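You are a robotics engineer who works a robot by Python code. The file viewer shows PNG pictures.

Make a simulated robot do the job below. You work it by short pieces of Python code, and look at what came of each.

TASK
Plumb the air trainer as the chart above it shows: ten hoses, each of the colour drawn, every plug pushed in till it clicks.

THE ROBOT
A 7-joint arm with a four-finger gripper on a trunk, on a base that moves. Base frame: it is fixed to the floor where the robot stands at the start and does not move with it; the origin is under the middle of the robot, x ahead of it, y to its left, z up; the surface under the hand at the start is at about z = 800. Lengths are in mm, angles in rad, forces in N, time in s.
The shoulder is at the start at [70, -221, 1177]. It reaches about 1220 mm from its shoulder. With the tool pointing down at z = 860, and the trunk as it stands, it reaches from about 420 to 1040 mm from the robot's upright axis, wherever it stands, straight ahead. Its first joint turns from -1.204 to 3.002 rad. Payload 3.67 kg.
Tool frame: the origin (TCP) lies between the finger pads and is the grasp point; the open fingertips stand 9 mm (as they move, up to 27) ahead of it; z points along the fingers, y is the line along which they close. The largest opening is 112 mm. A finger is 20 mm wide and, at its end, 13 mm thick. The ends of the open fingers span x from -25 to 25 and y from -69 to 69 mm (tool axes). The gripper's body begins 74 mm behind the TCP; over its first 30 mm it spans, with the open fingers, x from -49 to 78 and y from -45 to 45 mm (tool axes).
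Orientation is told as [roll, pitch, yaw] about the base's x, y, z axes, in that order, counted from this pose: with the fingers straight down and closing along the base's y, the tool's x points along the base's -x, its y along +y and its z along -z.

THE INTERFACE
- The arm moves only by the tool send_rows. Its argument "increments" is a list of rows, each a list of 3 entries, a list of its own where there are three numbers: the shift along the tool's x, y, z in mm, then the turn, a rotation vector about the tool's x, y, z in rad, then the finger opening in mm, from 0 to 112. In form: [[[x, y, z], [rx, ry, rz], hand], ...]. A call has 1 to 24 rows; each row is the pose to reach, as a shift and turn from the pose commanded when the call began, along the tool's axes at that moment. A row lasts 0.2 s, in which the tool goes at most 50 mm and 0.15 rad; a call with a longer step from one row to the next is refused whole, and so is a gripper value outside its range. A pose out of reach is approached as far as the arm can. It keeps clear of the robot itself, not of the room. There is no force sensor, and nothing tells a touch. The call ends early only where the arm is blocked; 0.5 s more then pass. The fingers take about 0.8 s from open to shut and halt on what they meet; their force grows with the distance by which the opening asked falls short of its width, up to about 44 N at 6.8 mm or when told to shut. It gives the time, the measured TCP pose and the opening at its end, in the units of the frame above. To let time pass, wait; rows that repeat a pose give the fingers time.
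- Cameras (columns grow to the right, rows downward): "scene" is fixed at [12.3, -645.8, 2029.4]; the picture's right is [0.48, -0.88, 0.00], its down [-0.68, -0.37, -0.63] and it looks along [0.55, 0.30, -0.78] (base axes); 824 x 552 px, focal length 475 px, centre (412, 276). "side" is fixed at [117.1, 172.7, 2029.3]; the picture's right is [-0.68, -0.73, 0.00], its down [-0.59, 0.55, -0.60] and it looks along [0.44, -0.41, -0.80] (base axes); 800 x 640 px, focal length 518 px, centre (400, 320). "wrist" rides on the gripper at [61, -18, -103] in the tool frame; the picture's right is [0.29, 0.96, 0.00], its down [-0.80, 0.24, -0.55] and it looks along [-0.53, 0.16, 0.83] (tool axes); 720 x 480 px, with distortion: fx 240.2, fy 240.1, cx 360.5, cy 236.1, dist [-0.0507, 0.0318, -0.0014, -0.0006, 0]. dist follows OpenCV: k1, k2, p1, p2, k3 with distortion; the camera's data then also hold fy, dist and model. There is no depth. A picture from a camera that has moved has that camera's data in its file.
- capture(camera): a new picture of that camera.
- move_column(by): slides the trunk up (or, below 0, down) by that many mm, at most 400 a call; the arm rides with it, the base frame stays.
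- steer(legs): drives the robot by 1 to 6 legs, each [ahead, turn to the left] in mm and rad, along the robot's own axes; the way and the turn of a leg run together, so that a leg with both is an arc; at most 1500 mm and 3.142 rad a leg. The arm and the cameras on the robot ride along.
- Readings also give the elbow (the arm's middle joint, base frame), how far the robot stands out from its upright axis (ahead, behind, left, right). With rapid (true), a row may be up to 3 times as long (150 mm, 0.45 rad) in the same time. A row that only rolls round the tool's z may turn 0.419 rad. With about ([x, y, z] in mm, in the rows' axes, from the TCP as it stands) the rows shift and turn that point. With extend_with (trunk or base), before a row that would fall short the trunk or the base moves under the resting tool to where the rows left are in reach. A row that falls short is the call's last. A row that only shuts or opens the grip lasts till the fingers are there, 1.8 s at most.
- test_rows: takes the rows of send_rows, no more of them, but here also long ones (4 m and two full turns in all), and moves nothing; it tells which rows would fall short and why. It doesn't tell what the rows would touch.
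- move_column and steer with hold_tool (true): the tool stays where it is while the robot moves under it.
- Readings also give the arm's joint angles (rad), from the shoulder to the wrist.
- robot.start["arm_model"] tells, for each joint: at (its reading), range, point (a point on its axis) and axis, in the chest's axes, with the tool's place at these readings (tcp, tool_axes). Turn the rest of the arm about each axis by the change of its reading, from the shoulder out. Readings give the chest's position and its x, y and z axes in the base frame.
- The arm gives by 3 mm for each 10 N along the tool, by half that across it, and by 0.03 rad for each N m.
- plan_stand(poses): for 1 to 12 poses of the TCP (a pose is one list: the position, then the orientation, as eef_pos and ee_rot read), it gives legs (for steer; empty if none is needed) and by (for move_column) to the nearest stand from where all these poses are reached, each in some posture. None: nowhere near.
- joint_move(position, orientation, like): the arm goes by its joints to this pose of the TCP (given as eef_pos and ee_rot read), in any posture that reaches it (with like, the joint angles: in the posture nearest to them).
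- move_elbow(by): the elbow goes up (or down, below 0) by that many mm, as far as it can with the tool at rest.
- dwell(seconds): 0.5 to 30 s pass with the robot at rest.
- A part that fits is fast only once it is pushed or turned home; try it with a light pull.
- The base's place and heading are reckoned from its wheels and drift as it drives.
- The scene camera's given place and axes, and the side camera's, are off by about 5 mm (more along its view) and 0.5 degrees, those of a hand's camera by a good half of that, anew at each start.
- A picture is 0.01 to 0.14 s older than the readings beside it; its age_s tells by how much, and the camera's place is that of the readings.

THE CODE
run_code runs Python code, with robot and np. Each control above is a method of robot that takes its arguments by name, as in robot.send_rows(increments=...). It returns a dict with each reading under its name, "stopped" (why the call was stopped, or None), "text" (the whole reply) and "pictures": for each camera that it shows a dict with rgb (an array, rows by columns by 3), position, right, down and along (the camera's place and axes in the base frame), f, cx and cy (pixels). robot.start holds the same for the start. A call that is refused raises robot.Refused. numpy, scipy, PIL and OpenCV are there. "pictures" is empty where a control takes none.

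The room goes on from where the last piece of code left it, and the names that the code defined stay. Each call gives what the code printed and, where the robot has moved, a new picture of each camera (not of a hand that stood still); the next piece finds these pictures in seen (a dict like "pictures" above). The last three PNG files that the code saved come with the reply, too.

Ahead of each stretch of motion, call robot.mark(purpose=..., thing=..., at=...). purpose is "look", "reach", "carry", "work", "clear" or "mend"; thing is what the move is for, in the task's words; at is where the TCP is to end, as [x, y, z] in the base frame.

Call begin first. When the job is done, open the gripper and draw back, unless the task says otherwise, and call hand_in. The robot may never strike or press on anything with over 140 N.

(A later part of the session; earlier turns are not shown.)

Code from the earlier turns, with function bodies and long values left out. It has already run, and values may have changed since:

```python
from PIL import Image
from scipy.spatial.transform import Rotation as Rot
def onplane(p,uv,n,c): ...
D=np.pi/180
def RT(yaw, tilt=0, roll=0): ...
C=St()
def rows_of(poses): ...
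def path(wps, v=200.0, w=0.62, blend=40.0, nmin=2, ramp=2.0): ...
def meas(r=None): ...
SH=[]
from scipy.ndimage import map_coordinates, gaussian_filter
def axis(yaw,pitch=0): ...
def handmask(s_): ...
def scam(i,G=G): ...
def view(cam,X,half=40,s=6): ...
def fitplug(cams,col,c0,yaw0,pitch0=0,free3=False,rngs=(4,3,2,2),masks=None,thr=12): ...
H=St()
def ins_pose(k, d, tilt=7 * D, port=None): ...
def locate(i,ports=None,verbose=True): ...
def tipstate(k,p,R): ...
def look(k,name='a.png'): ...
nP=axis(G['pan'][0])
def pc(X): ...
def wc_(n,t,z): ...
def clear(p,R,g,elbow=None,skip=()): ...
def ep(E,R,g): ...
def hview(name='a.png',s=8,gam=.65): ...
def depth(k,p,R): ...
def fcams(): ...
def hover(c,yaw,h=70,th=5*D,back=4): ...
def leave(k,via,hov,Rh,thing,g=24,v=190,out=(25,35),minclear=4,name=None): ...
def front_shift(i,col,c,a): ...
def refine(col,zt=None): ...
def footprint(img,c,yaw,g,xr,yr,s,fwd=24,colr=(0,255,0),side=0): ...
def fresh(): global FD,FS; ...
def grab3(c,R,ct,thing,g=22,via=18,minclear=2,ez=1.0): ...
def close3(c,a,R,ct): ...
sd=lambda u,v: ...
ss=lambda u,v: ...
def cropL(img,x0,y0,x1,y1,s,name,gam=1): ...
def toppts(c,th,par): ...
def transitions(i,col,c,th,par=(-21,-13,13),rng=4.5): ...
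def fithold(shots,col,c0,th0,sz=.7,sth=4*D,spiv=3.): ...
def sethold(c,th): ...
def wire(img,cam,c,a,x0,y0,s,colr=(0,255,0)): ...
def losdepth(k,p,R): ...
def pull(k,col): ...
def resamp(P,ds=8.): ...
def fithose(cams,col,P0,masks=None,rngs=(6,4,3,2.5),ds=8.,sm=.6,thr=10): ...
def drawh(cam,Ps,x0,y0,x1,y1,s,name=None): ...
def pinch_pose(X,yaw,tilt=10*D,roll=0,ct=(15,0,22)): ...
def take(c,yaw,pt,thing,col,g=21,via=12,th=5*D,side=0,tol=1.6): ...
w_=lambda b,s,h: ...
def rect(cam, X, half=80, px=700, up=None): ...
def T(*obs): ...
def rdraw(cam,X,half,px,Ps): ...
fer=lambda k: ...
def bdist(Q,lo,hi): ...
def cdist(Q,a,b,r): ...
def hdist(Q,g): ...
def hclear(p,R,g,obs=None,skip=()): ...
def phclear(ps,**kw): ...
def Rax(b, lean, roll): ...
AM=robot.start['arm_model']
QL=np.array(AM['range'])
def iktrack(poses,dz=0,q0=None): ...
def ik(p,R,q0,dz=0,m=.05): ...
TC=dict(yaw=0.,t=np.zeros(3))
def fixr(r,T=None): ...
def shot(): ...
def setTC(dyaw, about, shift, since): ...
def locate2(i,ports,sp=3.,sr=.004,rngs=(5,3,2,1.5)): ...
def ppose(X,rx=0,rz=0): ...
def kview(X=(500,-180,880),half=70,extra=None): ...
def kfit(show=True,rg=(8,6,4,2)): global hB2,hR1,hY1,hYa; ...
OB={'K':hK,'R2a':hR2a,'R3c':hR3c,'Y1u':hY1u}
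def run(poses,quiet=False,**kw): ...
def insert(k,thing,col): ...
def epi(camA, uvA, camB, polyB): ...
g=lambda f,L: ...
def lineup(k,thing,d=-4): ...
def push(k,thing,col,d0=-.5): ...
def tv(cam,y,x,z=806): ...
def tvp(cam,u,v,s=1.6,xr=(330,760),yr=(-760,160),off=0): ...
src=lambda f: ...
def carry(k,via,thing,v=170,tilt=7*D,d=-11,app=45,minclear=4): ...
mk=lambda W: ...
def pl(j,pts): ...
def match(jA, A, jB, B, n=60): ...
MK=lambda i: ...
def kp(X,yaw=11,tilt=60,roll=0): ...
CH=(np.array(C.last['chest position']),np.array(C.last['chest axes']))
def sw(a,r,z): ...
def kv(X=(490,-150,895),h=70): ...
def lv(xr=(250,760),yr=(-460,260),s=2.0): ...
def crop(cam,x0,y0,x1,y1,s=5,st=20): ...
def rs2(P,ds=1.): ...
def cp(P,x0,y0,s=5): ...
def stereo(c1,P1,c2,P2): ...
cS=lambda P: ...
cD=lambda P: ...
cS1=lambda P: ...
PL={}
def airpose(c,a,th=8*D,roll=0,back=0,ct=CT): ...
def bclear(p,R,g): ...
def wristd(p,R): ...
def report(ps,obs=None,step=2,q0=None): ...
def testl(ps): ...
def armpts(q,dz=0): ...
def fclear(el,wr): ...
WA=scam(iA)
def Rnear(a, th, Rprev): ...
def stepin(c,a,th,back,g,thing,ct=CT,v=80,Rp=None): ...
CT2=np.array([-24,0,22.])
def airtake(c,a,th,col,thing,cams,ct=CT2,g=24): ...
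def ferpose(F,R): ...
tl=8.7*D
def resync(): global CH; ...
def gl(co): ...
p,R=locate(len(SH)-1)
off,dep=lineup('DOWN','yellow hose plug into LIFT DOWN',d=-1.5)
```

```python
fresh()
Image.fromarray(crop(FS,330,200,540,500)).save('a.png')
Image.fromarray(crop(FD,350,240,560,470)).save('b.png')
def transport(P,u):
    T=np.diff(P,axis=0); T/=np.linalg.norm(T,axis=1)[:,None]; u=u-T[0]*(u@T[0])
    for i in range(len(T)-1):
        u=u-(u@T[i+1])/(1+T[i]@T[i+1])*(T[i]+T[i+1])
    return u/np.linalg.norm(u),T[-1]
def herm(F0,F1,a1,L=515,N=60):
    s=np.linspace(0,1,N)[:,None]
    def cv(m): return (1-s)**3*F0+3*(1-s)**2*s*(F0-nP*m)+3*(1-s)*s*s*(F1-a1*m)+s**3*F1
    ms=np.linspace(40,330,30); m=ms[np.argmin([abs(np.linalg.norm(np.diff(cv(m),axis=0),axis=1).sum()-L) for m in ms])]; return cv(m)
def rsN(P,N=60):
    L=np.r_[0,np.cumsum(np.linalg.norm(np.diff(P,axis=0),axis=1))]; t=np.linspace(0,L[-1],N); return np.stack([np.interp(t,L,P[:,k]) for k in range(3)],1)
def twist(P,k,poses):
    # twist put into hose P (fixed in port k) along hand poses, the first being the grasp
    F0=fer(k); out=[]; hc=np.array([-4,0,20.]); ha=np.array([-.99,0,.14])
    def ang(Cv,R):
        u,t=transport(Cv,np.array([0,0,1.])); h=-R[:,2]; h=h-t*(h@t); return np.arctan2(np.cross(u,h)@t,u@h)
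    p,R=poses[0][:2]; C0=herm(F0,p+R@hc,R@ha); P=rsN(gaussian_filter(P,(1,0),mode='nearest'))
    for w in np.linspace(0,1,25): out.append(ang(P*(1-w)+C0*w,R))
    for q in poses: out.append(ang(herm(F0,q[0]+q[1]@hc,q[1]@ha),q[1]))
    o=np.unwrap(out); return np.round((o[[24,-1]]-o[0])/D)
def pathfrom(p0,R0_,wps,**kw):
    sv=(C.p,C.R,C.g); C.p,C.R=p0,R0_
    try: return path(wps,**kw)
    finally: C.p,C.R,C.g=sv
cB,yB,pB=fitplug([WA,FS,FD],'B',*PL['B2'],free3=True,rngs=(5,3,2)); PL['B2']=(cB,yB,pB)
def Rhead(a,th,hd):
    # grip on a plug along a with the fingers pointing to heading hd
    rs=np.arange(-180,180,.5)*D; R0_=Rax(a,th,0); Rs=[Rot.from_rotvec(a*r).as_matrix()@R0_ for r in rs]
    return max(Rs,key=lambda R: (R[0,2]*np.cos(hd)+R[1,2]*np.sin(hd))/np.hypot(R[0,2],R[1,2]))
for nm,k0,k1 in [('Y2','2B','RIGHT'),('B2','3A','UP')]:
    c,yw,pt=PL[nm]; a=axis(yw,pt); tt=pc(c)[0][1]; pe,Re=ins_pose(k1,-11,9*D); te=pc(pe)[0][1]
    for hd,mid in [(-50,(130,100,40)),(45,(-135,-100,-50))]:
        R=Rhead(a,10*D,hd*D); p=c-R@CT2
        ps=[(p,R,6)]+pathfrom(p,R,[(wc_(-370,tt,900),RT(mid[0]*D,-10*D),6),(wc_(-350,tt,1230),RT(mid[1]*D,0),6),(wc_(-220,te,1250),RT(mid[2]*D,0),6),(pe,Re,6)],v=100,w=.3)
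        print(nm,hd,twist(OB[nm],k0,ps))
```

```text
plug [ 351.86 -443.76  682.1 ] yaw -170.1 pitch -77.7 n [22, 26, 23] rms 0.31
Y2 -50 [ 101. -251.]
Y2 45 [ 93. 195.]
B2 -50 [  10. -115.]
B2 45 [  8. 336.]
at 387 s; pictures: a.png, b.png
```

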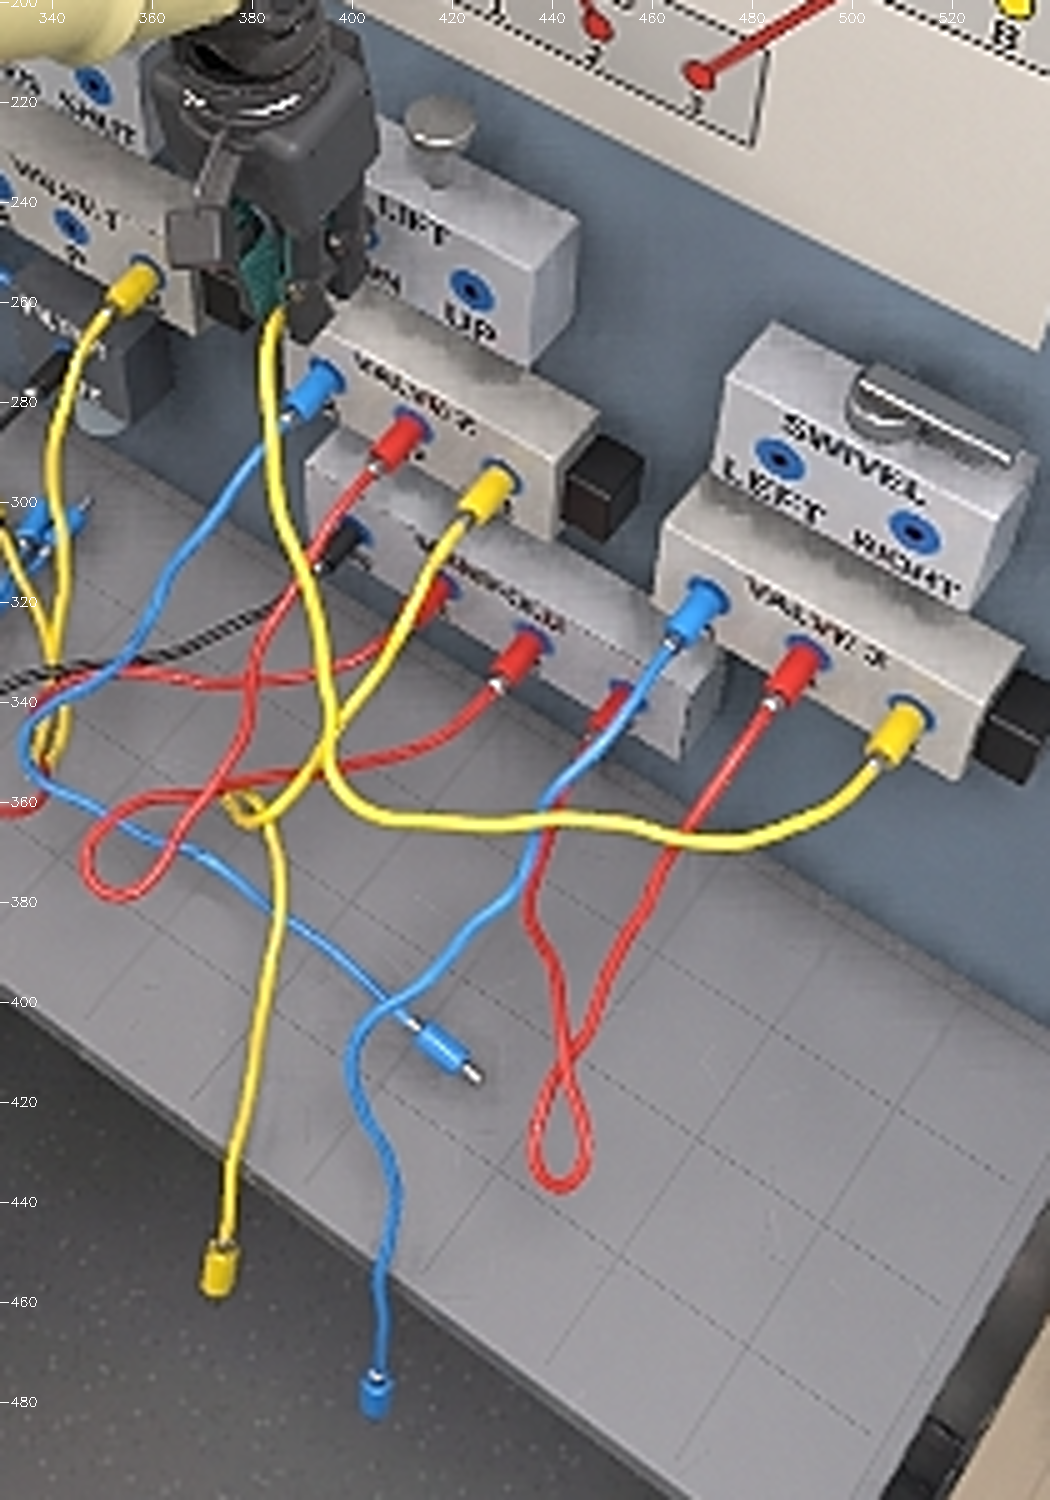

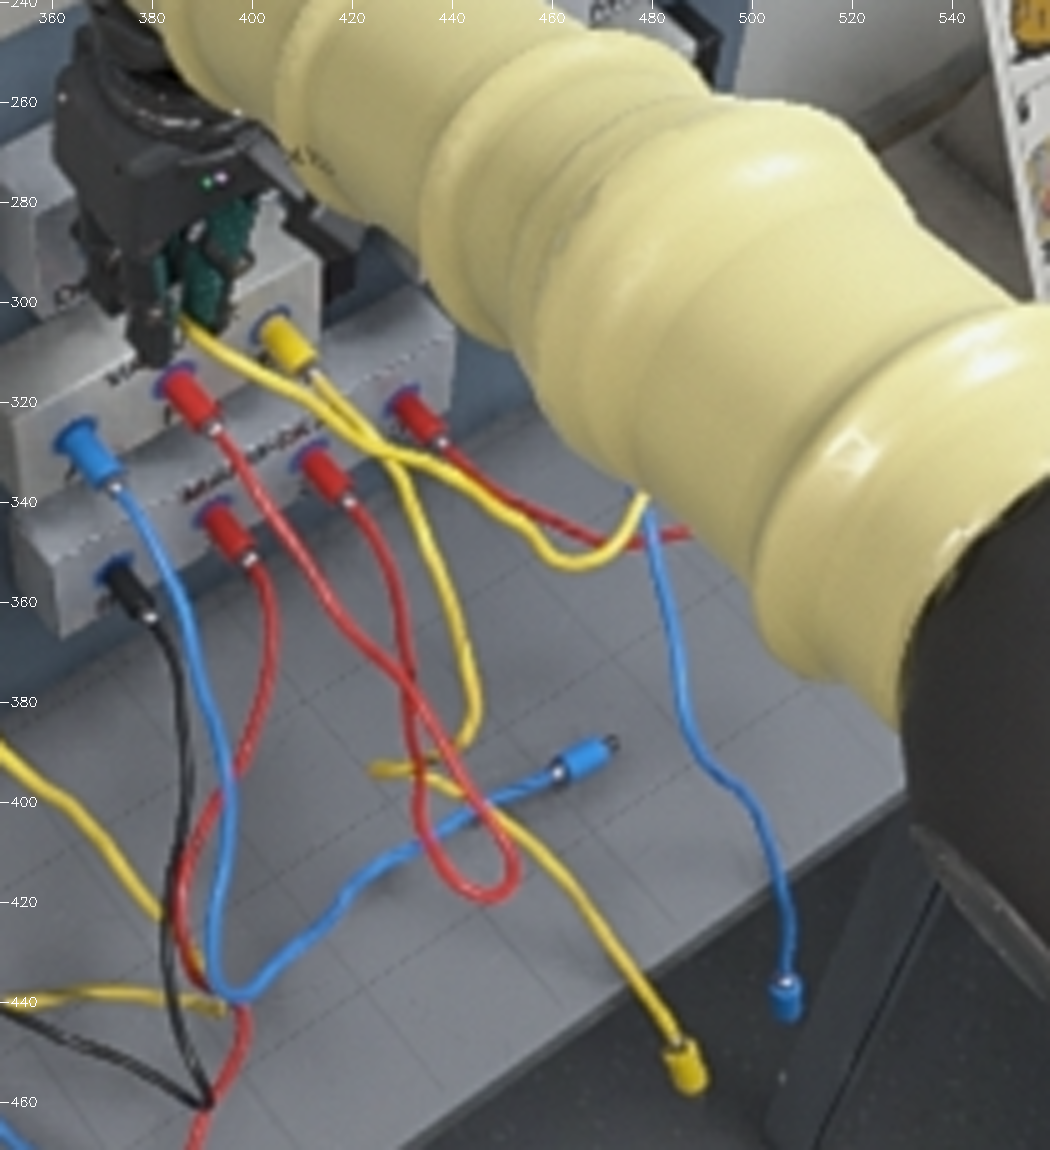

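```python
WD=scam(len(SH)-1)
c2_=lambda P: cp(P,330,200); d2_=lambda P: cp(P,350,240)
Yu=stereo(FS,c2_([(272,325),(268,400),(285,500),(315,600),(330,700),(335,780),(370,815),(440,822)]),FD,d2_([(190,330),(230,362),(310,402),(380,448),(450,470),(520,525),(560,562),(605,552),(645,500)]))
print(np.round(pc(Yu[::4])))
tail=np.array([onplane(FS,u,nP,float(nP@wc_(n_,0,0))) for u,n_ in zip(c2_([(560,820),(680,840),(760,838),(830,805)]),(-165,-135,-105,-68))]); print(np.round(pc(tail)))
Y3n=fithose([FS,FD,WD],'Y',np.r_[[fer('DOWN')],Yu[3:],tail,[fer('3B')]],masks=[None,None,handmask(SH[-1])],rngs=(6,4,3)); print(np.round(pc(Y3n[::5])).astype(int).tolist()); OB['Y3']=Y3n
c,yw,pt=PL['Y2']; a=axis(yw,pt)
for hd in (-50,):
    gR=Rhead(a,12*D,hd*D); gp=c-gR@CT2; hp=gp-gR[:,2]*55
    dn=[(C.p-nP*25+[0,0,35],C.R,24),(wc_(-170,-30,1255),RT(25*D,5*D),28),(wc_(-260,-150,1220),RT(80*D,0),28),(wc_(-370,-200,1080),RT(115*D,0),28),(wc_(-400,-120,900),RT(122*D,-25*D),28),(hp,gR,28),(gp,gR,28)]
    ps=path(dn,v=190); print(len(ps)); 
    tr=iktrack([q[:2] for q in ps])
    for (q,e),P in list(zip(tr,ps))[::2]: print(np.round(P[0]),np.round(q,2),round(e,1),np.round(armpts(q)[0]),hclear(*P),bclear(*P))
    testl(ps)
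```

```text
[[ -65.   31. 1196.]
 [ -74.   27. 1193.]
 [ -83.   21. 1188.]
 [ -93.   14. 1182.]
 [-101.    6. 1175.]
 [-108.   -3. 1167.]
 [-115.  -11. 1157.]
 [-121.  -19. 1147.]
 [-127.  -27. 1138.]
 [-134.  -38. 1132.]
 [-141.  -47. 1124.]
 [-147.  -55. 1114.]
 [-153.  -62. 1103.]
 [-160.  -69. 1093.]
 [-167.  -76. 1082.]
 [-175.  -82. 1072.]
 [-183.  -92. 1068.]
 [-184. -105. 1063.]
 [-180. -117. 1061.]
 [-176. -130. 1065.]]
[[-165. -197. 1121.]
 [-135. -240. 1106.]
 [-105. -264. 1089.]
 [ -68. -280. 1080.]]
hose Y N 71 seen [68, 36, 13] len 546
[[-36, 31, 1205], [-75, 26, 1195], [-103, 4, 1177], [-126, -17, 1150], [-140, -45, 1125], [-159, -67, 1098], [-180, -86, 1069], [-180, -122, 1062], [-168, -153, 1074], [-163, -182, 1099], [-154, -207, 1115], [-137, -237, 1108], [-110, -263, 1093], [-75, -278, 1081], [-37, -284, 1069]]
34
[ 624. -253. 1229.] [ 2.6  -0.24 -0.32  1.54 -2.71  1.    2.92] 0.0 [ 157. -114. 1611.] (1.2, 'tip', 'Y3') (398.7, 'tip', 'bench')
[ 582. -262. 1252.] [ 2.69 -0.2  -0.29  1.62 -2.76  1.01  2.79] 0.0 [ 119. -129. 1639.] (27.7, 'tip', 'Y3') (422.1, 'tip', 'bench')
[ 537. -282. 1254.] [ 2.76 -0.15 -0.27  1.72 -2.81  1.01  2.54] 0.0 [  89. -156. 1660.] (47.1, 'tip', 'Y3') (424.2, 'tip', 'bench')
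[ 497. -304. 1253.] [ 2.81 -0.14 -0.3   1.79 -2.81  1.02  2.25] 0.0 [  67. -162. 1670.] (70.3, 'tip', 'Y3') (423.6, 'tip', 'bench')
[ 469. -331. 1244.] [ 2.82 -0.14 -0.35  1.85 -2.81  1.02  1.95] 0.0 [  60. -165. 1674.] (86.4, 'tip', 'Y3') (415.6, 'tip', 'bench')
[ 443. -358. 1235.] [ 2.83 -0.14 -0.4   1.89 -2.81  1.01  1.64] 0.0 [  55. -166. 1676.] (100.6, 'tip', 'Y3') (407.3, 'tip', 'bench')
[ 416. -385. 1227.] [ 2.83 -0.14 -0.46  1.94 -2.81  1.    1.34] 0.0 [  53. -166. 1677.] (112.1, 'tip', 'Y3') (399.1, 'tip', 'bench')
[ 384. -408. 1204.] [ 2.83 -0.14 -0.5   2.01 -2.81  0.95  1.03] 0.0 [  51. -169. 1678.] (106.3, 'tip', 'Y3') (377.5, 'tip', 'bench')
[ 339. -422. 1151.] [ 2.83 -0.1  -0.52  2.14 -2.81  0.81  0.73] 0.0 [  51. -190. 1680.] (119.0, 'tip', 'Y3') (323.7, 'tip', 'bench')
[ 294. -435. 1095.] [ 2.82 -0.04 -0.54  2.26 -2.81  0.65  0.43] 0.0 [  59. -222. 1678.] (147.3, 'knuckle', 'Y3') (271.0, 'tip', 'bench')
[ 276. -418. 1031.] [ 2.76 -0.03 -0.47  2.39 -2.79  0.35  0.35] 0.0 [  86. -227. 1666.] (132.8, 'tip', 'R3') (216.0, 'tip', 'bench')
[ 268. -386.  964.] [ 2.63 -0.05 -0.34  2.46 -2.81  0.02  0.47] 11.6 [ 149. -211. 1630.] (106.5, 'tip', 'B2') (160.8, 'tip', 'bench')
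[ 265. -358.  902.] [ 2.49  0.23 -0.05  2.46 -2.03 -0.55 -0.29] 31.5 [ 201. -346. 1572.] (106.3, 'tip', 'B2') (116.2, 'tip', 'bench')
[ 278. -339.  866.] [ 2.29  0.03  0.03  2.46 -2.22 -0.79  0.05] 27.2 [ 279. -237. 1510.] (86.1, 'tip', 'Y2') (86.2, 'tip', 'bench')
[ 294. -321.  834.] [ 2.13 -0.25  0.01  2.46 -2.26 -0.97  0.3 ] 3.9 [ 310.  -95. 1431.] (57.2, 'tip', 'Y2') (58.9, 'tip', 'bench')
[ 309. -304.  802.] [ 1.96 -0.35  0.02  2.38 -2.13 -1.2   0.26] 0.0 [ 329.  -45. 1348.] (41.5, 'tip', 'Y2') (36.3, 'tip', 'bench')
[ 340. -326.  774.] [ 1.87 -0.32 -0.04  2.28 -2.15 -1.29  0.22] 0.0 [ 348.  -61. 1303.] (2.1, 'tip', 'Y2') (3.2, 'tip', 'bench')
would fall short: row 12, 13, 14, 15, 16 (row 12: joint 4 at its end (1 is at the shoulder); short by 19.0 mm and 0.052 rad; another posture of the arm reaches the last pose; with extend_with the robot looks for a place from which the rows are in reach)
at 387 s; pictures: scene, wrist, side
```

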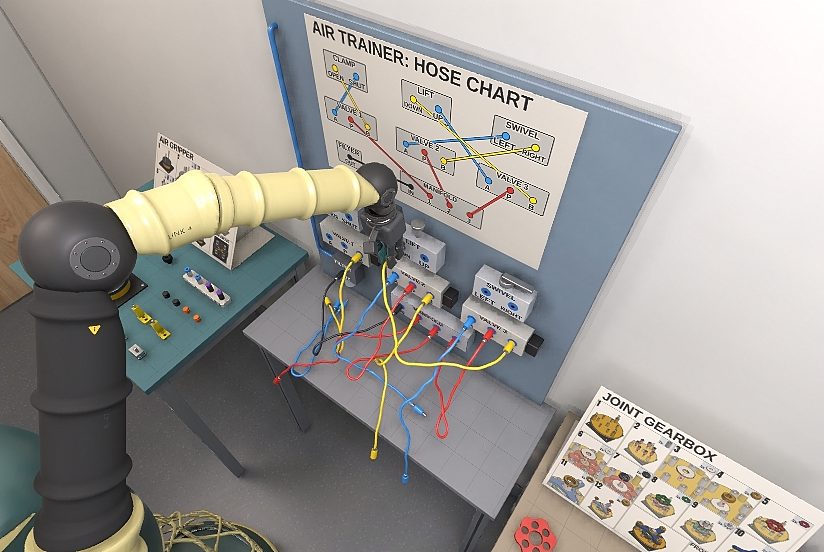

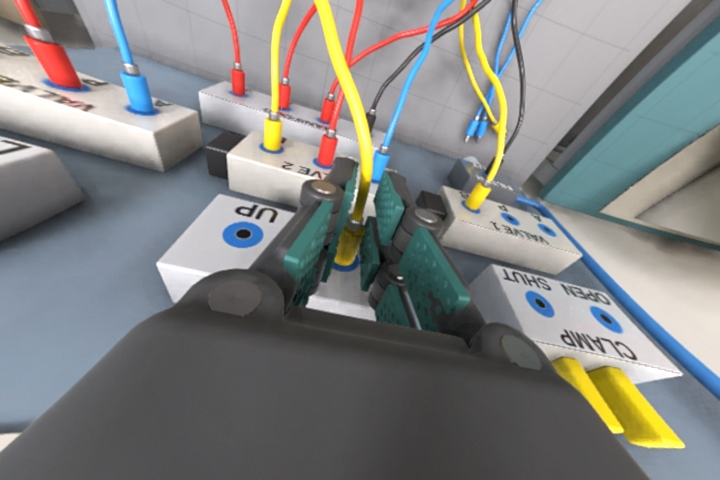

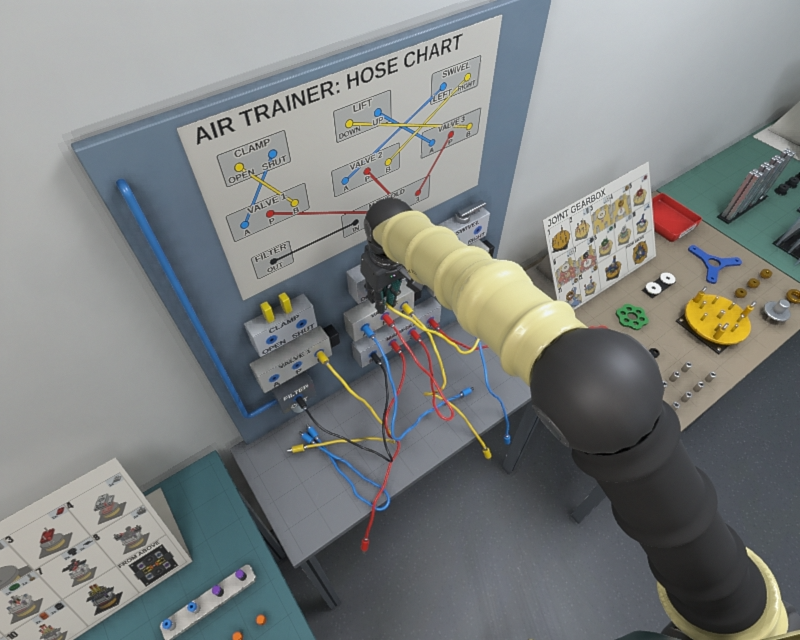

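```python
AX=np.array(AM['axis'],float); AX/=np.linalg.norm(AX,axis=1)[:,None]; PT=np.array(AM['point'],float); AT=np.array(AM['at'],float); TCP0=np.array(AM['tcp'],float); TA=np.array(AM['tool_axes'],float).T
KX=[np.array([[0,-a_[2],a_[1]],[a_[2],0,-a_[0]],[-a_[1],a_[0],0]]) for a_ in AX]
def fkJ(q,dz=0):
    A=CH[1].T.copy(); t=CH[0]+(np.array([0,0,dz]) if np.isscalar(dz) else np.array(dz)); ax=[];pt=[]
    for i in range(7):
        ax.append(A@AX[i]); pt.append(A@PT[i]+t); d=q[i]-AT[i]; Ri=np.eye(3)+np.sin(d)*KX[i]+(1-np.cos(d))*KX[i]@KX[i]
        t=t+A@(PT[i]-Ri@PT[i]); A=A@Ri
    p=A@TCP0+t; ax=np.array(ax);pt=np.array(pt)
    return p,A@TA,np.vstack([np.cross(ax,p-pt).T/300,ax.T]),pt
def ikf(p,R,q,dz=0,it=12,m=.0):
    q=q.copy()
    for _ in range(it):
        pf,Rf,J,_p=fkJ(q,dz); e=np.r_[(p-pf)/300,Rot.from_matrix(R@Rf.T).as_rotvec()]; n=np.linalg.norm(e)
        if n<3e-4: break
        if n>.4: e*=.4/n
        free=np.ones(7,bool)
        for _k in range(3):
            Jf=J*free; dq=Jf.T@np.linalg.solve(Jf@Jf.T+1e-4*np.eye(6),e); bad=free&(((q+dq<QL[:,0]+m)&(dq<0))|((q+dq>QL[:,1]-m)&(dq>0)))
            if not bad.any(): break
            free&=~bad
        q=np.clip(q+dq,QL[:,0]+m,QL[:,1]-m)
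    return q,n*300
def track(ps,q,dz=0):
    Q=[];E=[]
    for P in ps: q,e=ikf(P[0],P[1],q,dz,m=.05); Q.append(q);E.append(e)
    return np.array(Q),np.array(E)
def marg(Q): Q=np.atleast_2d(Q); return np.minimum(Q-QL[:,0],QL[:,1]-Q).min()
def sols(p,R,dz=0,n=60,seed=0):
    rg=np.random.default_rng(seed); S=[]
    for _ in range(n):
        q,e=ikf(p,R,rg.uniform([.6,0,-.8,1.2,-2.8,-1.8,-2.8],[2.6,1.8,1.8,2.4,2.8,1.8,2.8]),dz,it=40,m=.1)
        if e<.3 and q[1]>-.1 and all(np.abs(q-s).max()>.35 for s in S): S.append(q)
    return S
def upY2(gp,gR,hd,th,tt,k1,cw):
    pe,Re=ins_pose(k1,-11,th); te=pc(pe)[0][1]; h0=172+hd if cw else -188+hd+7.5
    hs=(h0-10,h0-40,40) if cw else (h0+10,h0+45,-45)
    return pathfrom(gp,gR,[(gp-nP*25+[0,0,30],gR,6),(wc_(-365,tt,930),RT(hs[0]*D,-15*D),6),(wc_(-330,tt,1200),RT(hs[1]*D,0),6),(wc_(-210,te,1250),RT(hs[2]*D,th*.6),6),(pe,Re,6)],v=150,w=.5)
obs={k:v for k,v in OB.items() if k!='Y2'}
for hd in (-45,-20,10,35,50):
    gR=Rhead(a,19*D,hd*D); gp=c-gR@CT2; print('hd',hd,np.round(gR[:,2],2),bclear(gp,gR,24),hclear(gp,gR,24,obs=obs))
    for dz in (0,190):
        res=[]
        for cw in (True,False):
            ps=upY2(gp,gR,hd,19*D,-110,'RIGHT',cw)
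            for s in sols(gp,gR,dz):
                Q,E=track(ps,s,dz)
                if E.max()<1: res.append((round(marg(Q),2),round(np.abs(np.diff(Q,axis=0)).max(),2),cw,np.round(s,2).tolist(),np.round(Q[-1],2).tolist()))
        for r in sorted(res,reverse=True)[:3]: print('  ',dz,r)
```

```text
hd -45 [ 0.62 -0.61 -0.49] (-3.6, 'tip', 'bench') (54.2, 'tip', 'B2')
   190 (np.float64(0.15), np.float64(0.2), False, [1.42, 0.47, 0.43, 1.97, 0.4, 1.68, 2.74], [2.45, 1.05, 0.44, 1.73, 1.74, 0.93, -2.54])
   190 (np.float64(0.15), np.float64(0.15), False, [0.59, 0.9, 1.58, 1.97, -0.24, 1.75, 1.92], [1.19, 1.23, 2.11, 1.73, 1.29, 1.48, -2.57])
   190 (np.float64(0.15), np.float64(0.14), False, [0.98, 0.84, 1.1, 1.97, -0.02, 1.78, 2.2], [1.63, 1.27, 1.56, 1.73, 1.41, 1.34, -2.54])
hd -20 [ 0.78 -0.29 -0.55] (-2.1, 'tip', 'bench') (57.0, 'tip', 'B2')
   190 (np.float64(0.15), np.float64(0.19), False, [1.08, 0.97, 0.93, 2.05, -0.28, 1.42, 2.14], [1.93, 1.25, 1.18, 1.73, 1.48, 1.24, -2.53])
   190 (np.float64(0.15), np.float64(0.18), False, [0.67, 1.06, 1.45, 2.05, -0.37, 1.34, 1.9], [1.41, 1.26, 1.82, 1.73, 1.36, 1.41, -2.55])
   190 (np.float64(0.15), np.float64(0.18), False, [0.33, 1.05, 1.85, 2.05, -0.42, 1.27, 1.73], [1.12, 1.22, 2.2, 1.73, 1.27, 1.51, -2.58])
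hd 10 [ 0.8   0.14 -0.58] (-5.2, 'tip', 'bench') (50.3, 'knuckle', 'B2')
   190 (np.float64(0.17), np.float64(0.24), False, [0.71, 1.22, 1.4, 2.02, -0.61, 0.76, 1.95], [1.63, 1.27, 1.56, 1.73, 1.41, 1.34, -2.54])
   190 (np.float64(0.17), np.float64(0.23), False, [0.21, 1.2, 2.0, 2.02, -0.52, 0.66, 1.7], [1.18, 1.23, 2.12, 1.73, 1.29, 1.49, -2.57])
   190 (np.float64(0.17), np.float64(0.12), False, [1.48, 0.89, 0.36, 2.02, -0.64, 1.07, 2.48], [2.57, 0.72, 0.02, 1.73, -0.97, -0.59, 0.41])
hd 35 [ 0.68  0.47 -0.56] (-4.6, 'tip', 'bench') (37.4, 'prox', 'B2')
   0 (np.float64(0.1), np.float64(0.49), False, [2.77, 1.71, -0.29, 2.23, 0.38, 0.22, 0.86], [2.07, 1.2, 1.36, 1.63, 1.59, 1.53, -2.59])
   0 (np.float64(0.1), np.float64(0.13), False, [2.64, 2.12, 0.08, 2.23, 1.06, 0.55, -0.06], [2.54, 1.08, 0.7, 1.63, 1.81, 1.29, -2.63])
   0 (np.float64(0.09), np.float64(0.58), False, [1.89, 1.48, 0.47, 2.23, -0.51, 0.24, 1.86], [1.99, 1.2, 1.47, 1.63, 1.56, 1.56, -2.59])
   190 (np.float64(0.2), np.float64(0.44), False, [0.66, 1.28, 1.5, 1.91, -1.17, 0.29, 2.36], [2.4, 1.09, 0.53, 1.73, 1.69, 0.98, -2.53])
   190 (np.float64(0.2), np.float64(0.4), False, [0.09, 1.23, 2.18, 1.91, -0.77, 0.13, 1.83], [1.75, 1.27, 1.41, 1.73, 1.44, 1.3, -2.53])
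   190 (np.float64(0.2), np.float64(0.32), False, [1.18, 1.21, 0.87, 1.91, -1.22, 0.47, 2.55], [2.56, 0.6, -0.08, 1.73, -0.74, -0.49, 0.25])
hd 50 [ 0.55  0.65 -0.52] (-3.9, 'tip', 'bench') (25.5, 'prox', 'B2')
   0 (np.float64(0.15), np.float64(0.19), False, [2.7, 1.84, -0.09, 2.12, 1.81, 0.36, -0.68], [2.37, 1.15, 0.95, 1.63, 1.71, 1.4, -2.6])
   0 (np.float64(0.1), np.float64(0.21), False, [2.18, 1.33, 0.12, 2.12, 1.11, -0.23, 0.24], [2.72, 0.28, -0.33, 1.63, -0.01, -0.7, -0.3])
   0 (np.float64(0.06), np.float64(0.68), False, [0.78, 1.52, 1.67, 2.12, 2.68, 0.12, -1.43], [1.88, 1.21, 1.6, 1.63, 1.53, 1.6, -2.59])
   190 (np.float64(0.21), np.float64(0.35), False, [0.85, 1.27, 1.31, 1.81, 0.86, -0.28, 0.3], [2.51, 0.36, -0.29, 1.73, 0.02, -0.39, -0.35])
   190 (np.float64(0.21), np.float64(0.21), False, [1.37, 1.14, 0.63, 1.81, 1.31, -0.49, -0.0], [1.95, 1.25, 1.16, 1.73, 1.49, 1.23, -2.53])
   190 (np.float64(0.16), np.float64(0.77), False, [0.01, 1.19, 2.35, 1.81, 2.52, 0.23, -1.56], [1.96, 1.25, 1.14, 1.73, 1.49, 1.23, -2.52])
at 387 s; pictures: none, as the robot has not moved
```

```python
gR=Rhead(a,6*D,-10*D); gp=c-gR@CT2; print(bclear(gp,gR,24),hclear(gp,gR,24,obs=obs),gR[:,2])
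qn=np.array(C.last['joint angles'])
def jsim(qa,qb,dz,n=13,show=True):
    pa=fkJ(qa,dz)[0]; pb=fkJ(qb,dz)[0]; u=(pb-pa)/np.linalg.norm(pb-pa); worst=[]
    for s in np.linspace(0,1,n):
        q=qa+(qb-qa)*s; p,R,_,pt=fkJ(q,dz); dv=np.linalg.norm((p-pa)-u*((p-pa)@u)); cl=clear(p,R,28,elbow=pt[3])
        worst.append((dv,hclear(p,R,28)[0],bclear(p,R,28)[0],cl[0]))
        if show: print(np.round(p),np.round(R[:,2],2),'dev',round(dv),'el',np.round(pt[3]),hclear(p,R,28),bclear(p,R,28),cl)
    w=np.array(worst); return w[:,0].max(),w[:,1:].min(0)
pe_=gp-gR[:,2]*100+[0,0,20]
qb,e=ikf(pe_,gR,np.array([1.0,1.0,1.0,2.0,-.35,1.4,2.1]),190,it=40); print(pe_,qb,e)
for nm,(n_,t_,z_,hd_) in dict(a=(-80,33,1250,-7.5),b=(-230,-60,1250,30),c=(-300,-150,1230,70)).items():
    ps=path([(C.p-nP*25+[0,0,35],C.R,24),(wc_(n_,t_,z_),RT(hd_*D,7*D),24)]); Q,E=track(ps,qn); print(nm,Q[-1],E.max()); print(jsim(Q[-1],qb,190,show=nm!='c'))
```

```text
(10.4, 'tip', 'bench') (60.0, 'tip', 'B2') [ 0.92 -0.16 -0.37]
[ 249.07 -329.47  826.38] [ 0.94  1.09  0.9   2.21 -0.74  1.56  2.13] 0.000604647894154551
a [ 2.64 -0.25 -0.32  1.57 -2.72  1.06  2.93] 0.0004913338810038866
[ 599. -247. 1440.] [ 0.12 -0.02 -0.99] dev 0 el [ 136. -107. 1813.] (208.9, 'tip', 'Y3') (610.2, 'tip', 'bench') (82.9, 'bulge', 'panel')
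[ 577. -199. 1305.] [-0.07  0.28 -0.96] dev 79 el [ 201. -161. 1777.] (77.2, 'tip', 'Y3') (469.5, 'tip', 'bench') (70.6, 'ball', 'panel')
[ 539. -147. 1204.] [-0.21  0.56 -0.8 ] dev 143 el [ 256. -215. 1728.] (53.1, 'body', 'Y3') (360.9, 'tip', 'bench') (72.4, 'bulge', 'plugDOWN')
[ 499.  -99. 1135.] [-0.26  0.78 -0.57] dev 194 el [ 299. -269. 1667.] (24.7, 'ball', 'Y3') (288.8, 'tip', 'bench') (49.1, 'ball', 'plugDOWN')
[ 464.  -63. 1089.] [-0.21  0.93 -0.3 ] dev 233 el [ 328. -323. 1599.] (-11.0, 'ball', 'Y3') (245.3, 'tip', 'bench') (84.7, 'ball', 'plugDOWN')
[ 439.  -42. 1059.] [-0.05  1.   -0.06] dev 256 el [ 342. -375. 1527.] (33.6, 'ball', 'R2') (211.8, 'body', 'bench') (136.5, 'ball', 'plug2P')
[ 424.  -40. 1034.] [0.17 0.98 0.12] dev 261 el [ 339. -426. 1455.] (-5.9, 'ball', 'R2') (153.9, 'ball', 'bench') (201.5, 'body', 'plug1B')
[ 414.  -56. 1007.] [0.42 0.88 0.22] dev 249 el [ 321. -475. 1386.] (44.5, 'ball', 'R2') (123.3, 'ball', 'bench') (216.9, 'tip', 'plugOUT')
[403. -90. 975.] [0.66 0.72 0.21] dev 222 el [ 288. -522. 1324.] (26.7, 'tip', 'K') (117.6, 'bulge', 'bench') (227.4, 'tip', 'plugOUT')
[ 385. -139.  937.] [0.84 0.52 0.13] dev 182 el [ 242. -565. 1274.] (40.8, 'tip', 'K') (112.9, 'knuckle', 'bench') (238.0, 'tip', 'plugIN')
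[ 355. -197.  896.] [ 0.96  0.29 -0.02] dev 131 el [ 188. -604. 1236.] (67.6, 'tip', 'R2') (71.7, 'tip', 'bench') (257.9, 'tip', 'plugIN')
[ 309. -262.  857.] [ 0.98  0.06 -0.19] dev 70 el [ 127. -640. 1214.] (77.3, 'tip', 'Y2') (66.2, 'tip', 'bench') (300.8, 'tip', 'plugM1')
[ 249. -329.  826.] [ 0.92 -0.16 -0.37] dev 0 el [  65. -671. 1207.] (100.2, 'tip', 'Y2') (109.6, 'tip', 'bench') (360.6, 'tip', 'plugM3')
(np.float64(261.4126283420597), array([-11. ,  66.2,  49.1]))
b [ 2.91 -0.13 -0.32  1.94 -2.8   0.95  2.14] 0.005015953416179006
[ 438. -320. 1440.] [ 0.11  0.06 -0.99] dev 0 el [  19. -169. 1879.] (260.1, 'tip', 'Y3') (610.2, 'tip', 'bench') (227.3, 'body', 'panel')
[ 437. -249. 1332.] [-0.07  0.34 -0.94] dev 79 el [  99. -218. 1849.] (158.5, 'tip', 'Y3') (495.0, 'tip', 'bench') (196.4, 'tip', 'plugDOWN')
[ 419. -180. 1250.] [-0.21  0.59 -0.78] dev 148 el [ 171. -268. 1803.] (142.4, 'body', 'Y3') (411.2, 'tip', 'bench') (184.8, 'body', 'plugDOWN')
[ 396. -119. 1194.] [-0.26  0.79 -0.55] dev 207 el [ 232. -316. 1742.] (117.7, 'body', 'Y3') (353.5, 'tip', 'bench') (167.0, 'ball', 'plugDOWN')
[ 378.  -73. 1157.] [-0.22  0.93 -0.29] dev 253 el [ 277. -364. 1670.] (83.9, 'ball', 'Y3') (318.9, 'tip', 'bench') (162.4, 'ball', 'plugDOWN')
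[ 370.  -44. 1131.] [-0.09  0.99 -0.05] dev 282 el [ 304. -410. 1592.] (89.8, 'ball', 'Y3') (283.1, 'body', 'bench') (204.0, 'ball', 'plug2P')
[ 371.  -35. 1107.] [0.12 0.98 0.14] dev 292 el [ 313. -455. 1511.] (74.3, 'ball', 'R2') (228.0, 'ball', 'bench') (243.5, 'ball', 'plug2P')
[ 377.  -46. 1077.] [0.37 0.9  0.24] dev 283 el [ 304. -498. 1433.] (81.6, 'ball', 'R2') (193.2, 'ball', 'bench') (250.7, 'tip', 'plug1B')
[ 381.  -77. 1037.] [0.62 0.75 0.25] dev 257 el [ 279. -539. 1361.] (91.2, 'body', 'R2') (180.2, 'bulge', 'bench') (239.9, 'tip', 'plug1B')
[ 375. -125.  988.] [0.82 0.55 0.16] dev 214 el [ 238. -576. 1300.] (54.6, 'tip', 'K') (156.7, 'bulge', 'bench') (250.2, 'tip', 'plugIN')
[ 353. -186.  931.] [0.95 0.32 0.  ] dev 158 el [ 186. -611. 1253.] (59.4, 'tip', 'R2') (109.8, 'tip', 'bench') (260.4, 'tip', 'plugIN')
[ 311. -255.  875.] [ 0.98  0.08 -0.18] dev 86 el [ 127. -643. 1221.] (87.5, 'tip', 'Y2') (74.3, 'tip', 'bench') (296.1, 'tip', 'plugM1')
[ 249. -329.  826.] [ 0.92 -0.16 -0.37] dev 0 el [  65. -671. 1207.] (100.2, 'tip', 'Y2') (109.6, 'tip', 'bench') (360.6, 'tip', 'plugM3')
(np.float64(292.1743514858129), array([ 54.6,  74.3, 162.4]))
c [ 2.92 -0.12 -0.53  2.05 -2.74  1.01  1.19] 0.049191747394626874
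(np.float64(293.3496462969058), array([ 71.6,  80.3, 209.9]))
at 387 s; pictures: none, as the robot has not moved
```

```python
pb_,Rb_=wc_(-170,0,1262),RT(10*D,7*D)
ps0=path([(C.p-nP*25+[0,0,35],C.R,24),(pb_,Rb_,28)]); Q,E=track(ps0,qn); q=Q[-1]; print(q,phclear(ps0[1:]))
for dz in np.linspace(0,190,20): q,e=ikf(pb_,Rb_,q,dz)
print(q,e); qa=q.copy()
def wpose(Wr,zdir,xdir):
    z=np.array(zdir,float); z/=np.linalg.norm(z); x=np.array(xdir,float); x-=z*(x@z); x/=np.linalg.norm(x); return np.array(Wr,float)+z*221.5,np.stack([x,np.cross(z,x),z],1)
for s in np.linspace(0,1,7):
    p,R,_,pt=fkJ(qa+(qb-qa)*s,190); print(np.round(p-R[:,2]*221.5),np.round(R[:,2],2),np.round(R[:,0],2))
hp=gp-gR[:,2]*55
def design(k=1.):
    w=[]
    for s,dx in zip((.17,.33,.5,.67,.83),(-35,-65,-70,-50,-20)):
        p,R,_,pt=fkJ(qa+(qb-qa)*s,190); w.append((p+[dx*k,0,0],R,28))
    return w+[(pe_,gR,28),(hp,gR,28)]
ps=pathfrom(pb_,Rb_,design(),v=230,w=.7); Q,E=track(ps,qa,190); print(len(ps),E.max(),marg(Q))
for q,P in list(zip(Q,ps))[::2]:
    el,wr=armpts(q,190); print(np.round(P[0]),np.round(q,2),np.round(el),hclear(*P),bclear(*P),fclear(el,wr))
```

```text
[ 2.83 -0.17 -0.25  1.8  -2.81  0.98  2.61] (19.7, 'tip', 'Y3', 0)
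[ 2.63 -0.12 -0.19  1.95 -2.74  0.62  2.55] 0.08996064510169777
[ 479. -273. 1482.] [ 0.12  0.02 -0.99] [-0.98 -0.17 -0.12]
[ 461. -258. 1284.] [-0.21  0.53 -0.82] [-0.97 -0.03  0.23]
[ 395. -239. 1131.] [-0.22  0.9  -0.38] [-0.82  0.04  0.57]
[ 308. -227. 1025.] [0.12 0.99 0.02] [-0.57  0.05  0.82]
[ 217. -230.  959.] [0.61 0.78 0.13] [-0.27  0.05  0.96]
[ 130. -252.  922.] [ 0.93  0.35 -0.06] [0.05 0.04 1.  ]
[  46. -294.  908.] [ 0.92 -0.16 -0.37] [0.38 0.02 0.93]
31 0.011350097321063058 0.13548616671408764
[ 496. -258. 1250.] [ 2.62 -0.1  -0.17  1.96 -2.73  0.63  2.56] [ 154. -178. 1815.] (64.7, 'tip', 'Y3') (421.0, 'tip', 'bench') (248, 'Y3')
[ 451. -213. 1193.] [ 2.56 -0.01 -0.09  2.01 -2.65  0.67  2.57] [ 182. -224. 1797.] (89.3, 'knuckle', 'Y3') (361.2, 'tip', 'bench') (199, 'Y3')
[ 404. -164. 1132.] [ 2.45  0.11 -0.    2.06 -2.56  0.68  2.56] [ 223. -283. 1757.] (112.8, 'bulge', 'Y3') (293.4, 'tip', 'bench') (146, 'Y3')
[ 359. -119. 1089.] [ 2.32  0.24  0.09  2.1  -2.46  0.68  2.54] [ 258. -347. 1702.] (118.5, 'ball', 'Y3') (248.9, 'tip', 'bench') (119, 'Y3')
[ 318.  -78. 1067.] [ 2.19  0.38  0.19  2.14 -2.34  0.69  2.5 ] [ 279. -412. 1637.] (126.7, 'ball', 'Y3') (240.9, 'tip', 'bench') (127, 'Y3')
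[ 283.  -41. 1047.] [ 2.02  0.51  0.31  2.17 -2.22  0.69  2.43] [ 292. -471. 1550.] (126.1, 'ball', 'R2') (246.9, 'tip', 'bench') (126, 'R2')
[ 274.  -25. 1039.] [ 1.86  0.64  0.41  2.19 -2.07  0.72  2.37] [ 282. -522. 1473.] (113.5, 'ball', 'R2') (236.7, 'bulge', 'bench') (114, 'R2')
[ 267.  -11. 1032.] [ 1.68  0.72  0.52  2.2  -1.92  0.79  2.28] [ 267. -553. 1395.] (127.8, 'ball', 'R2') (226.3, 'ball', 'bench') (128, 'R2')
[ 276.  -22. 1017.] [ 1.52  0.79  0.6   2.2  -1.76  0.89  2.21] [ 243. -578. 1336.] (154.3, 'ball', 'R2') (215.4, 'bulge', 'bench') (154, 'R2')
[292. -44. 999.] [ 1.39  0.83  0.67  2.2  -1.6   1.01  2.17] [ 219. -594. 1291.] (139.8, 'knuckle', 'K') (200.8, 'bulge', 'bench') (181, 'R2')
[304. -77. 974.] [ 1.28  0.87  0.73  2.2  -1.44  1.14  2.15] [ 194. -606. 1256.] (110.0, 'tip', 'K') (173.3, 'tip', 'bench') (210, 'R2')
[ 312. -130.  939.] [ 1.19  0.92  0.77  2.2  -1.27  1.26  2.14] [ 165. -621. 1233.] (102.8, 'tip', 'K') (131.5, 'tip', 'bench') (238, 'R2')
[ 310. -187.  903.] [ 1.11  0.96  0.81  2.2  -1.1   1.38  2.14] [ 139. -634. 1218.] (97.7, 'tip', 'R2') (97.2, 'tip', 'bench') (262, 'B2')
[ 281. -257.  865.] [ 1.04  1.02  0.82  2.22 -0.93  1.49  2.13] [ 104. -653. 1212.] (104.1, 'tip', 'Y2') (96.3, 'tip', 'bench') (287, 'Y2')
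[ 256. -323.  826.] [ 0.98  1.06  0.86  2.21 -0.73  1.57  2.15] [  81. -664. 1209.] (93.9, 'tip', 'Y2') (104.3, 'tip', 'bench') (291, 'Y2')
[ 290. -337.  790.] [ 0.98  1.02  0.88  2.09 -0.69  1.51  2.2 ] [  95. -653. 1200.] (48.5, 'tip', 'Y2') (61.4, 'tip', 'bench') (243, 'Y2')
at 387 s; pictures: none, as the robot has not moved
```

```python
leave('DOWN',[],pb_,Rb_,'yellow hose plug',g=26)
r=fixr(robot.move_column(by=185,hold_tool=True)); C.last=r; print(r['stopped'],r['joint angles'],r['chest position'],r['elbow'])
p,R=meas(r); print(p-C.p,Rot.from_matrix(R@C.R.T).as_rotvec()/D)
CH=(np.array(r['chest position']),np.array(r['chest axes'])); SHO=fkJ(np.array(r['joint angles']))[3][1]; print(SHO)
ps=path(design(),v=230,w=.7); Q,E=track(ps,np.array(r['joint angles'])); print(len(ps),E.max(),marg(Q),phclear(ps),min(bclear(*q) for q in ps)); testl(ps)
```

```text
6 clearance (67.1, 'tip', 'top', 0)
t 390.4 pos [ 504.47 -267.36 1264.2 ] err [-0.7   0.69  2.2 ] rot err deg [-0.27 -0.1   0.11] gap 26.6 stopped None q [2.805, -0.255, -0.33, 1.792, -2.69, 1.021, 2.517] elbow [  62. -102. 1662.]
None [2.62, -0.201, -0.255, 1.939, -2.602, 0.675, 2.436] [np.float64(-206.8), np.float64(-1.0), np.float64(1378.3)] [np.float64(147.6), np.float64(-126.38), np.float64(1801.6)]
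[-1.3   1.59  0.3 ] [-0.29  0.02  0.11]
[-137.29 -222.24 1378.44]
33 30.256112208238125 0.0516889677304424 (48.5, 'tip', 'Y2', 32) (61.4, 'tip', 'bench')
would fall short: row 11, 12, 13, 15 (row 11: joint 4 at its end (1 is at the shoulder); short by 40.0 mm and 0.244 rad; another posture of the arm reaches the last pose; with extend_with the robot looks for a place from which the rows are in reach)
at 394 s; pictures: scene, wrist, side
```

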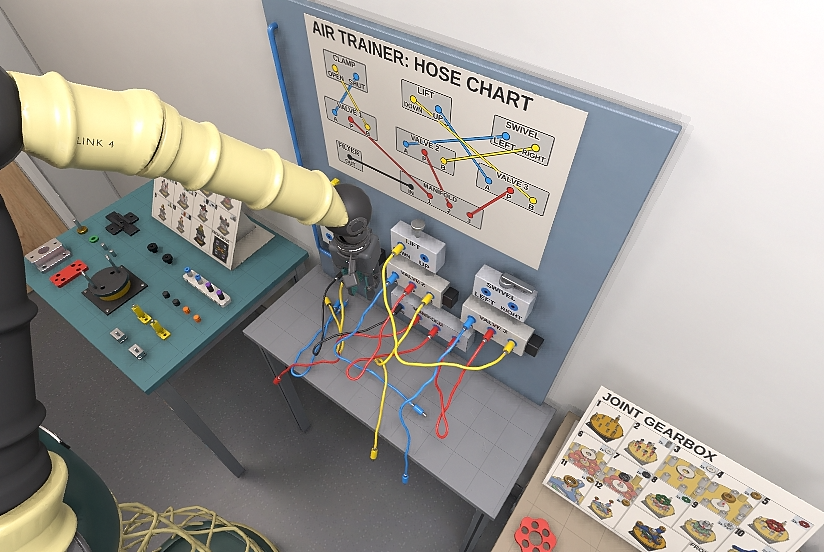

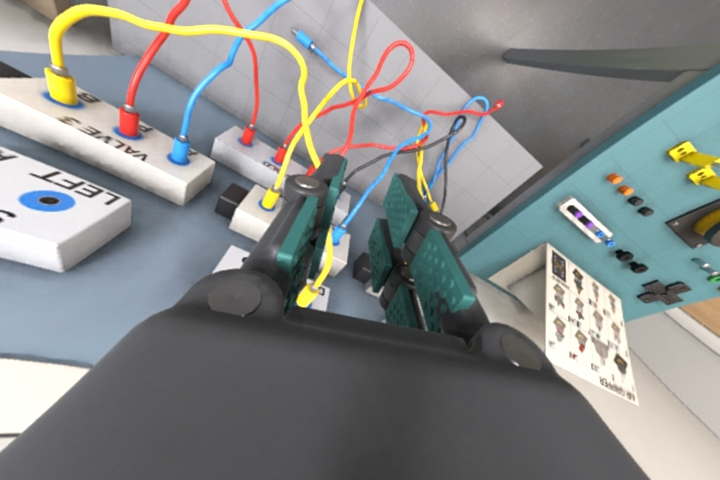

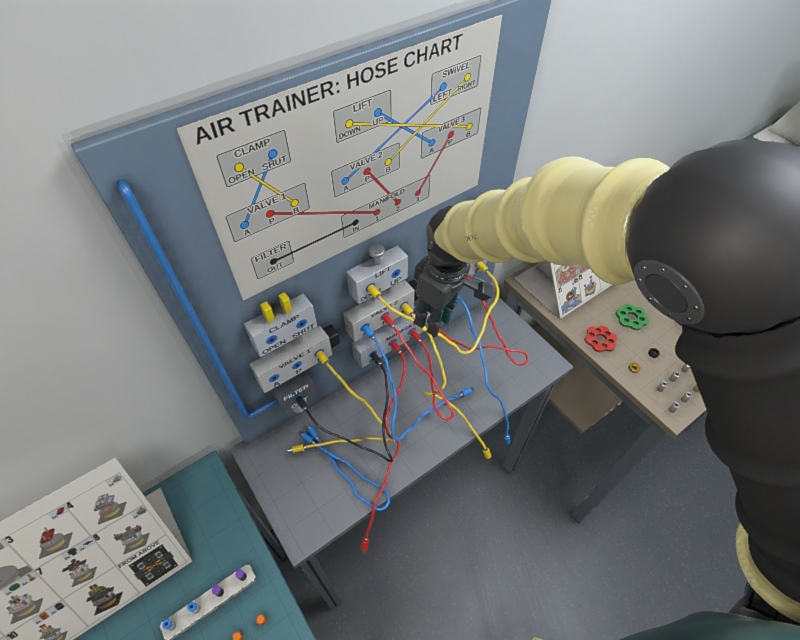

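```python
qa=np.array(C.last['joint angles']); qb,e=ikf(pe_,gR,qb,0,it=30)
def design(k=1.):
    w=[]
    for s,dx in zip((.17,.33,.5,.67,.83),(-35,-65,-70,-50,-20)):
        p,R,_,pt=fkJ(qa+(qb-qa)*s); w.append((p+[dx*k,0,0],R,28))
    return w+[(pe_,gR,28),(hp,gR,28)]
ps=path(design(),v=230,w=.7); Q,E=track(ps,qa); print(len(ps),E.max(),marg(Q),phclear(ps),min(bclear(*q) for q in ps),Q[-1])
def okrows(ps):
    k=int(np.ceil(len(ps)/24)); q=ps[::-1][::k][::-1]; t=robot.test_rows(increments=rows_of(q))['text']; print(t); return t.startswith('every row')
if okrows(ps) and E.max()<1:
    robot.mark(purpose='reach',thing='yellow hose plug',at=gp.tolist())
    run(ps); shot(); WA=scam(len(SH)-1)
    c1,y1,p1=fitplug([WA],'Y',c,yw,pt if np.isscalar(pt) else PL['Y2'][2],free3=True,rngs=(7,4,3,2))
    img,w=view(WA,c1,55,8); wire(img,WA,c1,axis(y1,p1),*w); Image.fromarray(img).save('a.png')
```

```text
31 0.009896542527932704 0.22368230089818056 (48.5, 'tip', 'Y2', 30) (61.4, 'tip', 'bench') [ 1.06  0.99  0.78  2.1  -0.66  1.54  2.24]
would fall short: row 14 (row 14: joint 2, 6 at its end (1 is at the shoulder); short by 3.0 mm and 0.105 rad; another posture of the arm reaches the last pose; with extend_with the robot looks for a place from which the rows are in reach)
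at 394 s; pictures: scene, wrist, side
```

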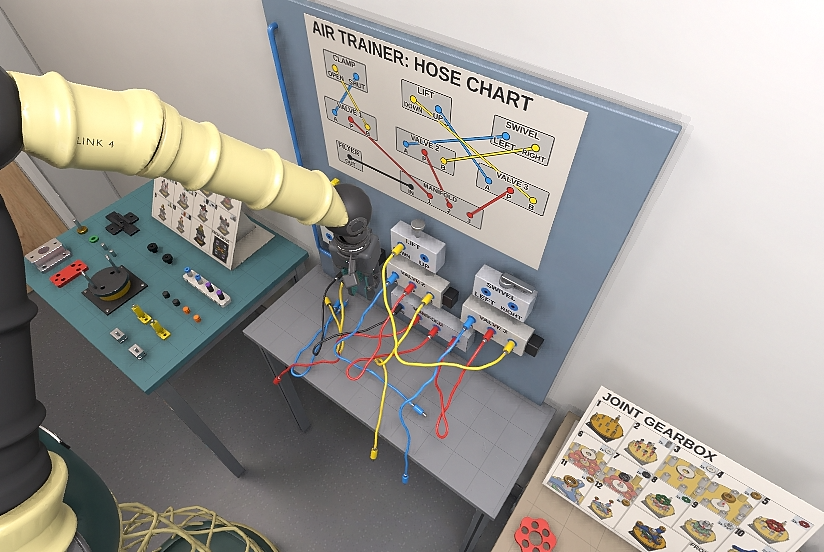

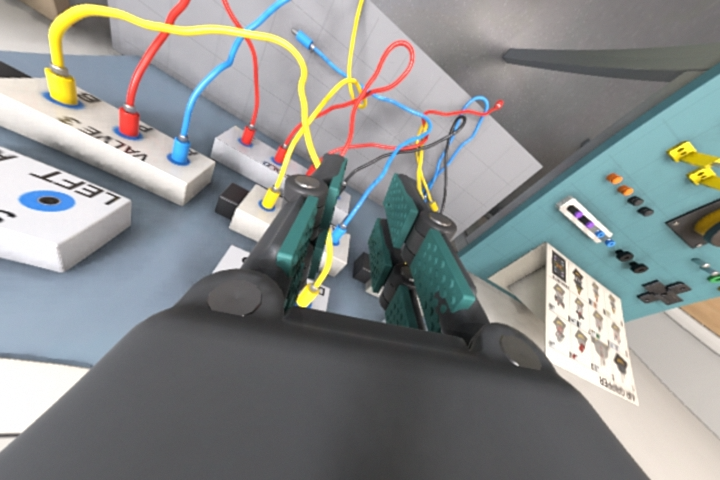

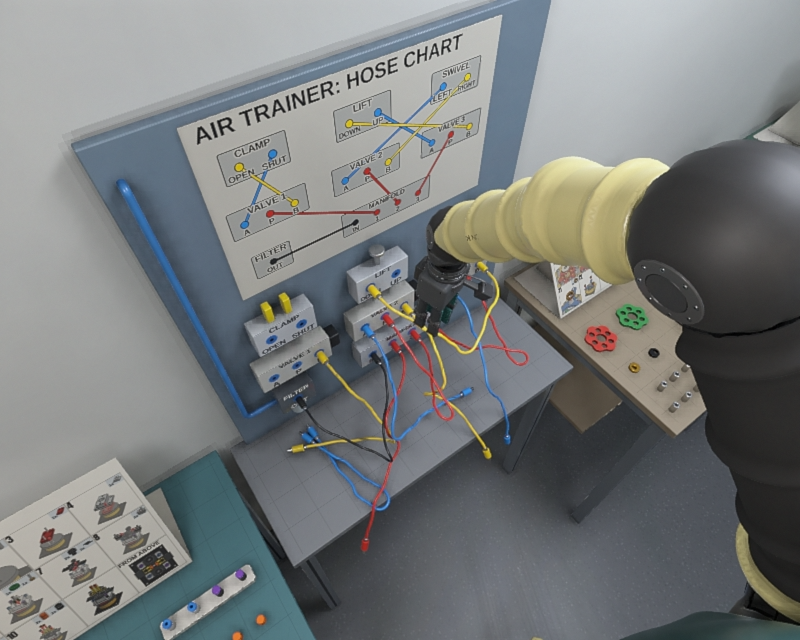

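```python
print(TC)
for i in (14,18,21):
    print(i,np.round(Q[i],2),np.round(ps[i][0]),jsim(qa,Q[i],0,show=False))
jsim(qa,Q[18],0,n=9)
```

```text
{'yaw': 0.004, 't': array([ 0.5 , -0.07,  0.  ])}
14 [ 1.74  0.62  0.41  2.2  -1.79  0.89  2.17] [ 268.  -12. 1014.] (np.float64(59.61116833281493), array([ 48.8, 198.6, 112.8]))
18 [ 1.47  0.74  0.55  2.2  -1.52  1.11  2.12] [288. -42. 983.] (np.float64(39.59106474517061), array([ 57.2, 195.1, 112.8]))
21 [ 1.31  0.82  0.63  2.2  -1.3   1.29  2.12] [ 304. -100.  945.] (np.float64(110.40608805437832), array([ 59.6, 144.3, 112.8]))
[ 505. -267. 1264.] [ 0.12  0.02 -0.99] dev 0 el [ 148. -128. 1804.] (70.2, 'tip', 'Y3') (434.4, 'tip', 'bench') (112.8, 'tip', 'plugDOWN')
[ 461. -208. 1157.] [-0.06  0.27 -0.96] dev 32 el [ 211. -186. 1764.] (70.0, 'knuckle', 'Y3') (323.0, 'tip', 'bench') (131.6, 'bulge', 'plugDOWN')
[ 408. -148. 1083.] [-0.2   0.51 -0.83] dev 35 el [ 264. -243. 1711.] (89.0, 'bulge', 'Y3') (241.6, 'tip', 'bench') (146.8, 'ball', 'plugDOWN')
[ 358.  -93. 1038.] [-0.26  0.72 -0.64] dev 22 el [ 303. -301. 1646.] (84.4, 'ball', 'Y3') (199.8, 'tip', 'bench') (173.9, 'ball', 'plugDOWN')
[ 319.  -49. 1016.] [-0.23  0.88 -0.42] dev 19 el [ 326. -358. 1576.] (91.4, 'ball', 'R2') (199.4, 'tip', 'bench') (220.3, 'ball', 'plug2P')
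[ 295.  -19. 1008.] [-0.12  0.97 -0.21] dev 33 el [ 332. -413. 1502.] (76.1, 'ball', 'R2') (201.0, 'bulge', 'bench') (267.9, 'forearm', 'plugDOWN')
[ 285.   -8. 1004.] [ 0.06  1.   -0.05] dev 40 el [ 321. -465. 1430.] (102.3, 'ball', 'R2') (196.4, 'ball', 'bench') (301.7, 'forearm', 'plug2B')
[285. -15. 997.] [0.28 0.96 0.06] dev 29 el [ 294. -515. 1364.] (145.2, 'ball', 'R2') (196.7, 'bulge', 'bench') (330.8, 'forearm', 'plug3A')
[288. -42. 983.] [0.5  0.86 0.09] dev 0 el [ 252. -561. 1307.] (138.7, 'knuckle', 'K') (195.1, 'tip', 'bench') (338.6, 'tip', 'plugOUT')
at 394 s; pictures: none, as the robot has not moved
```

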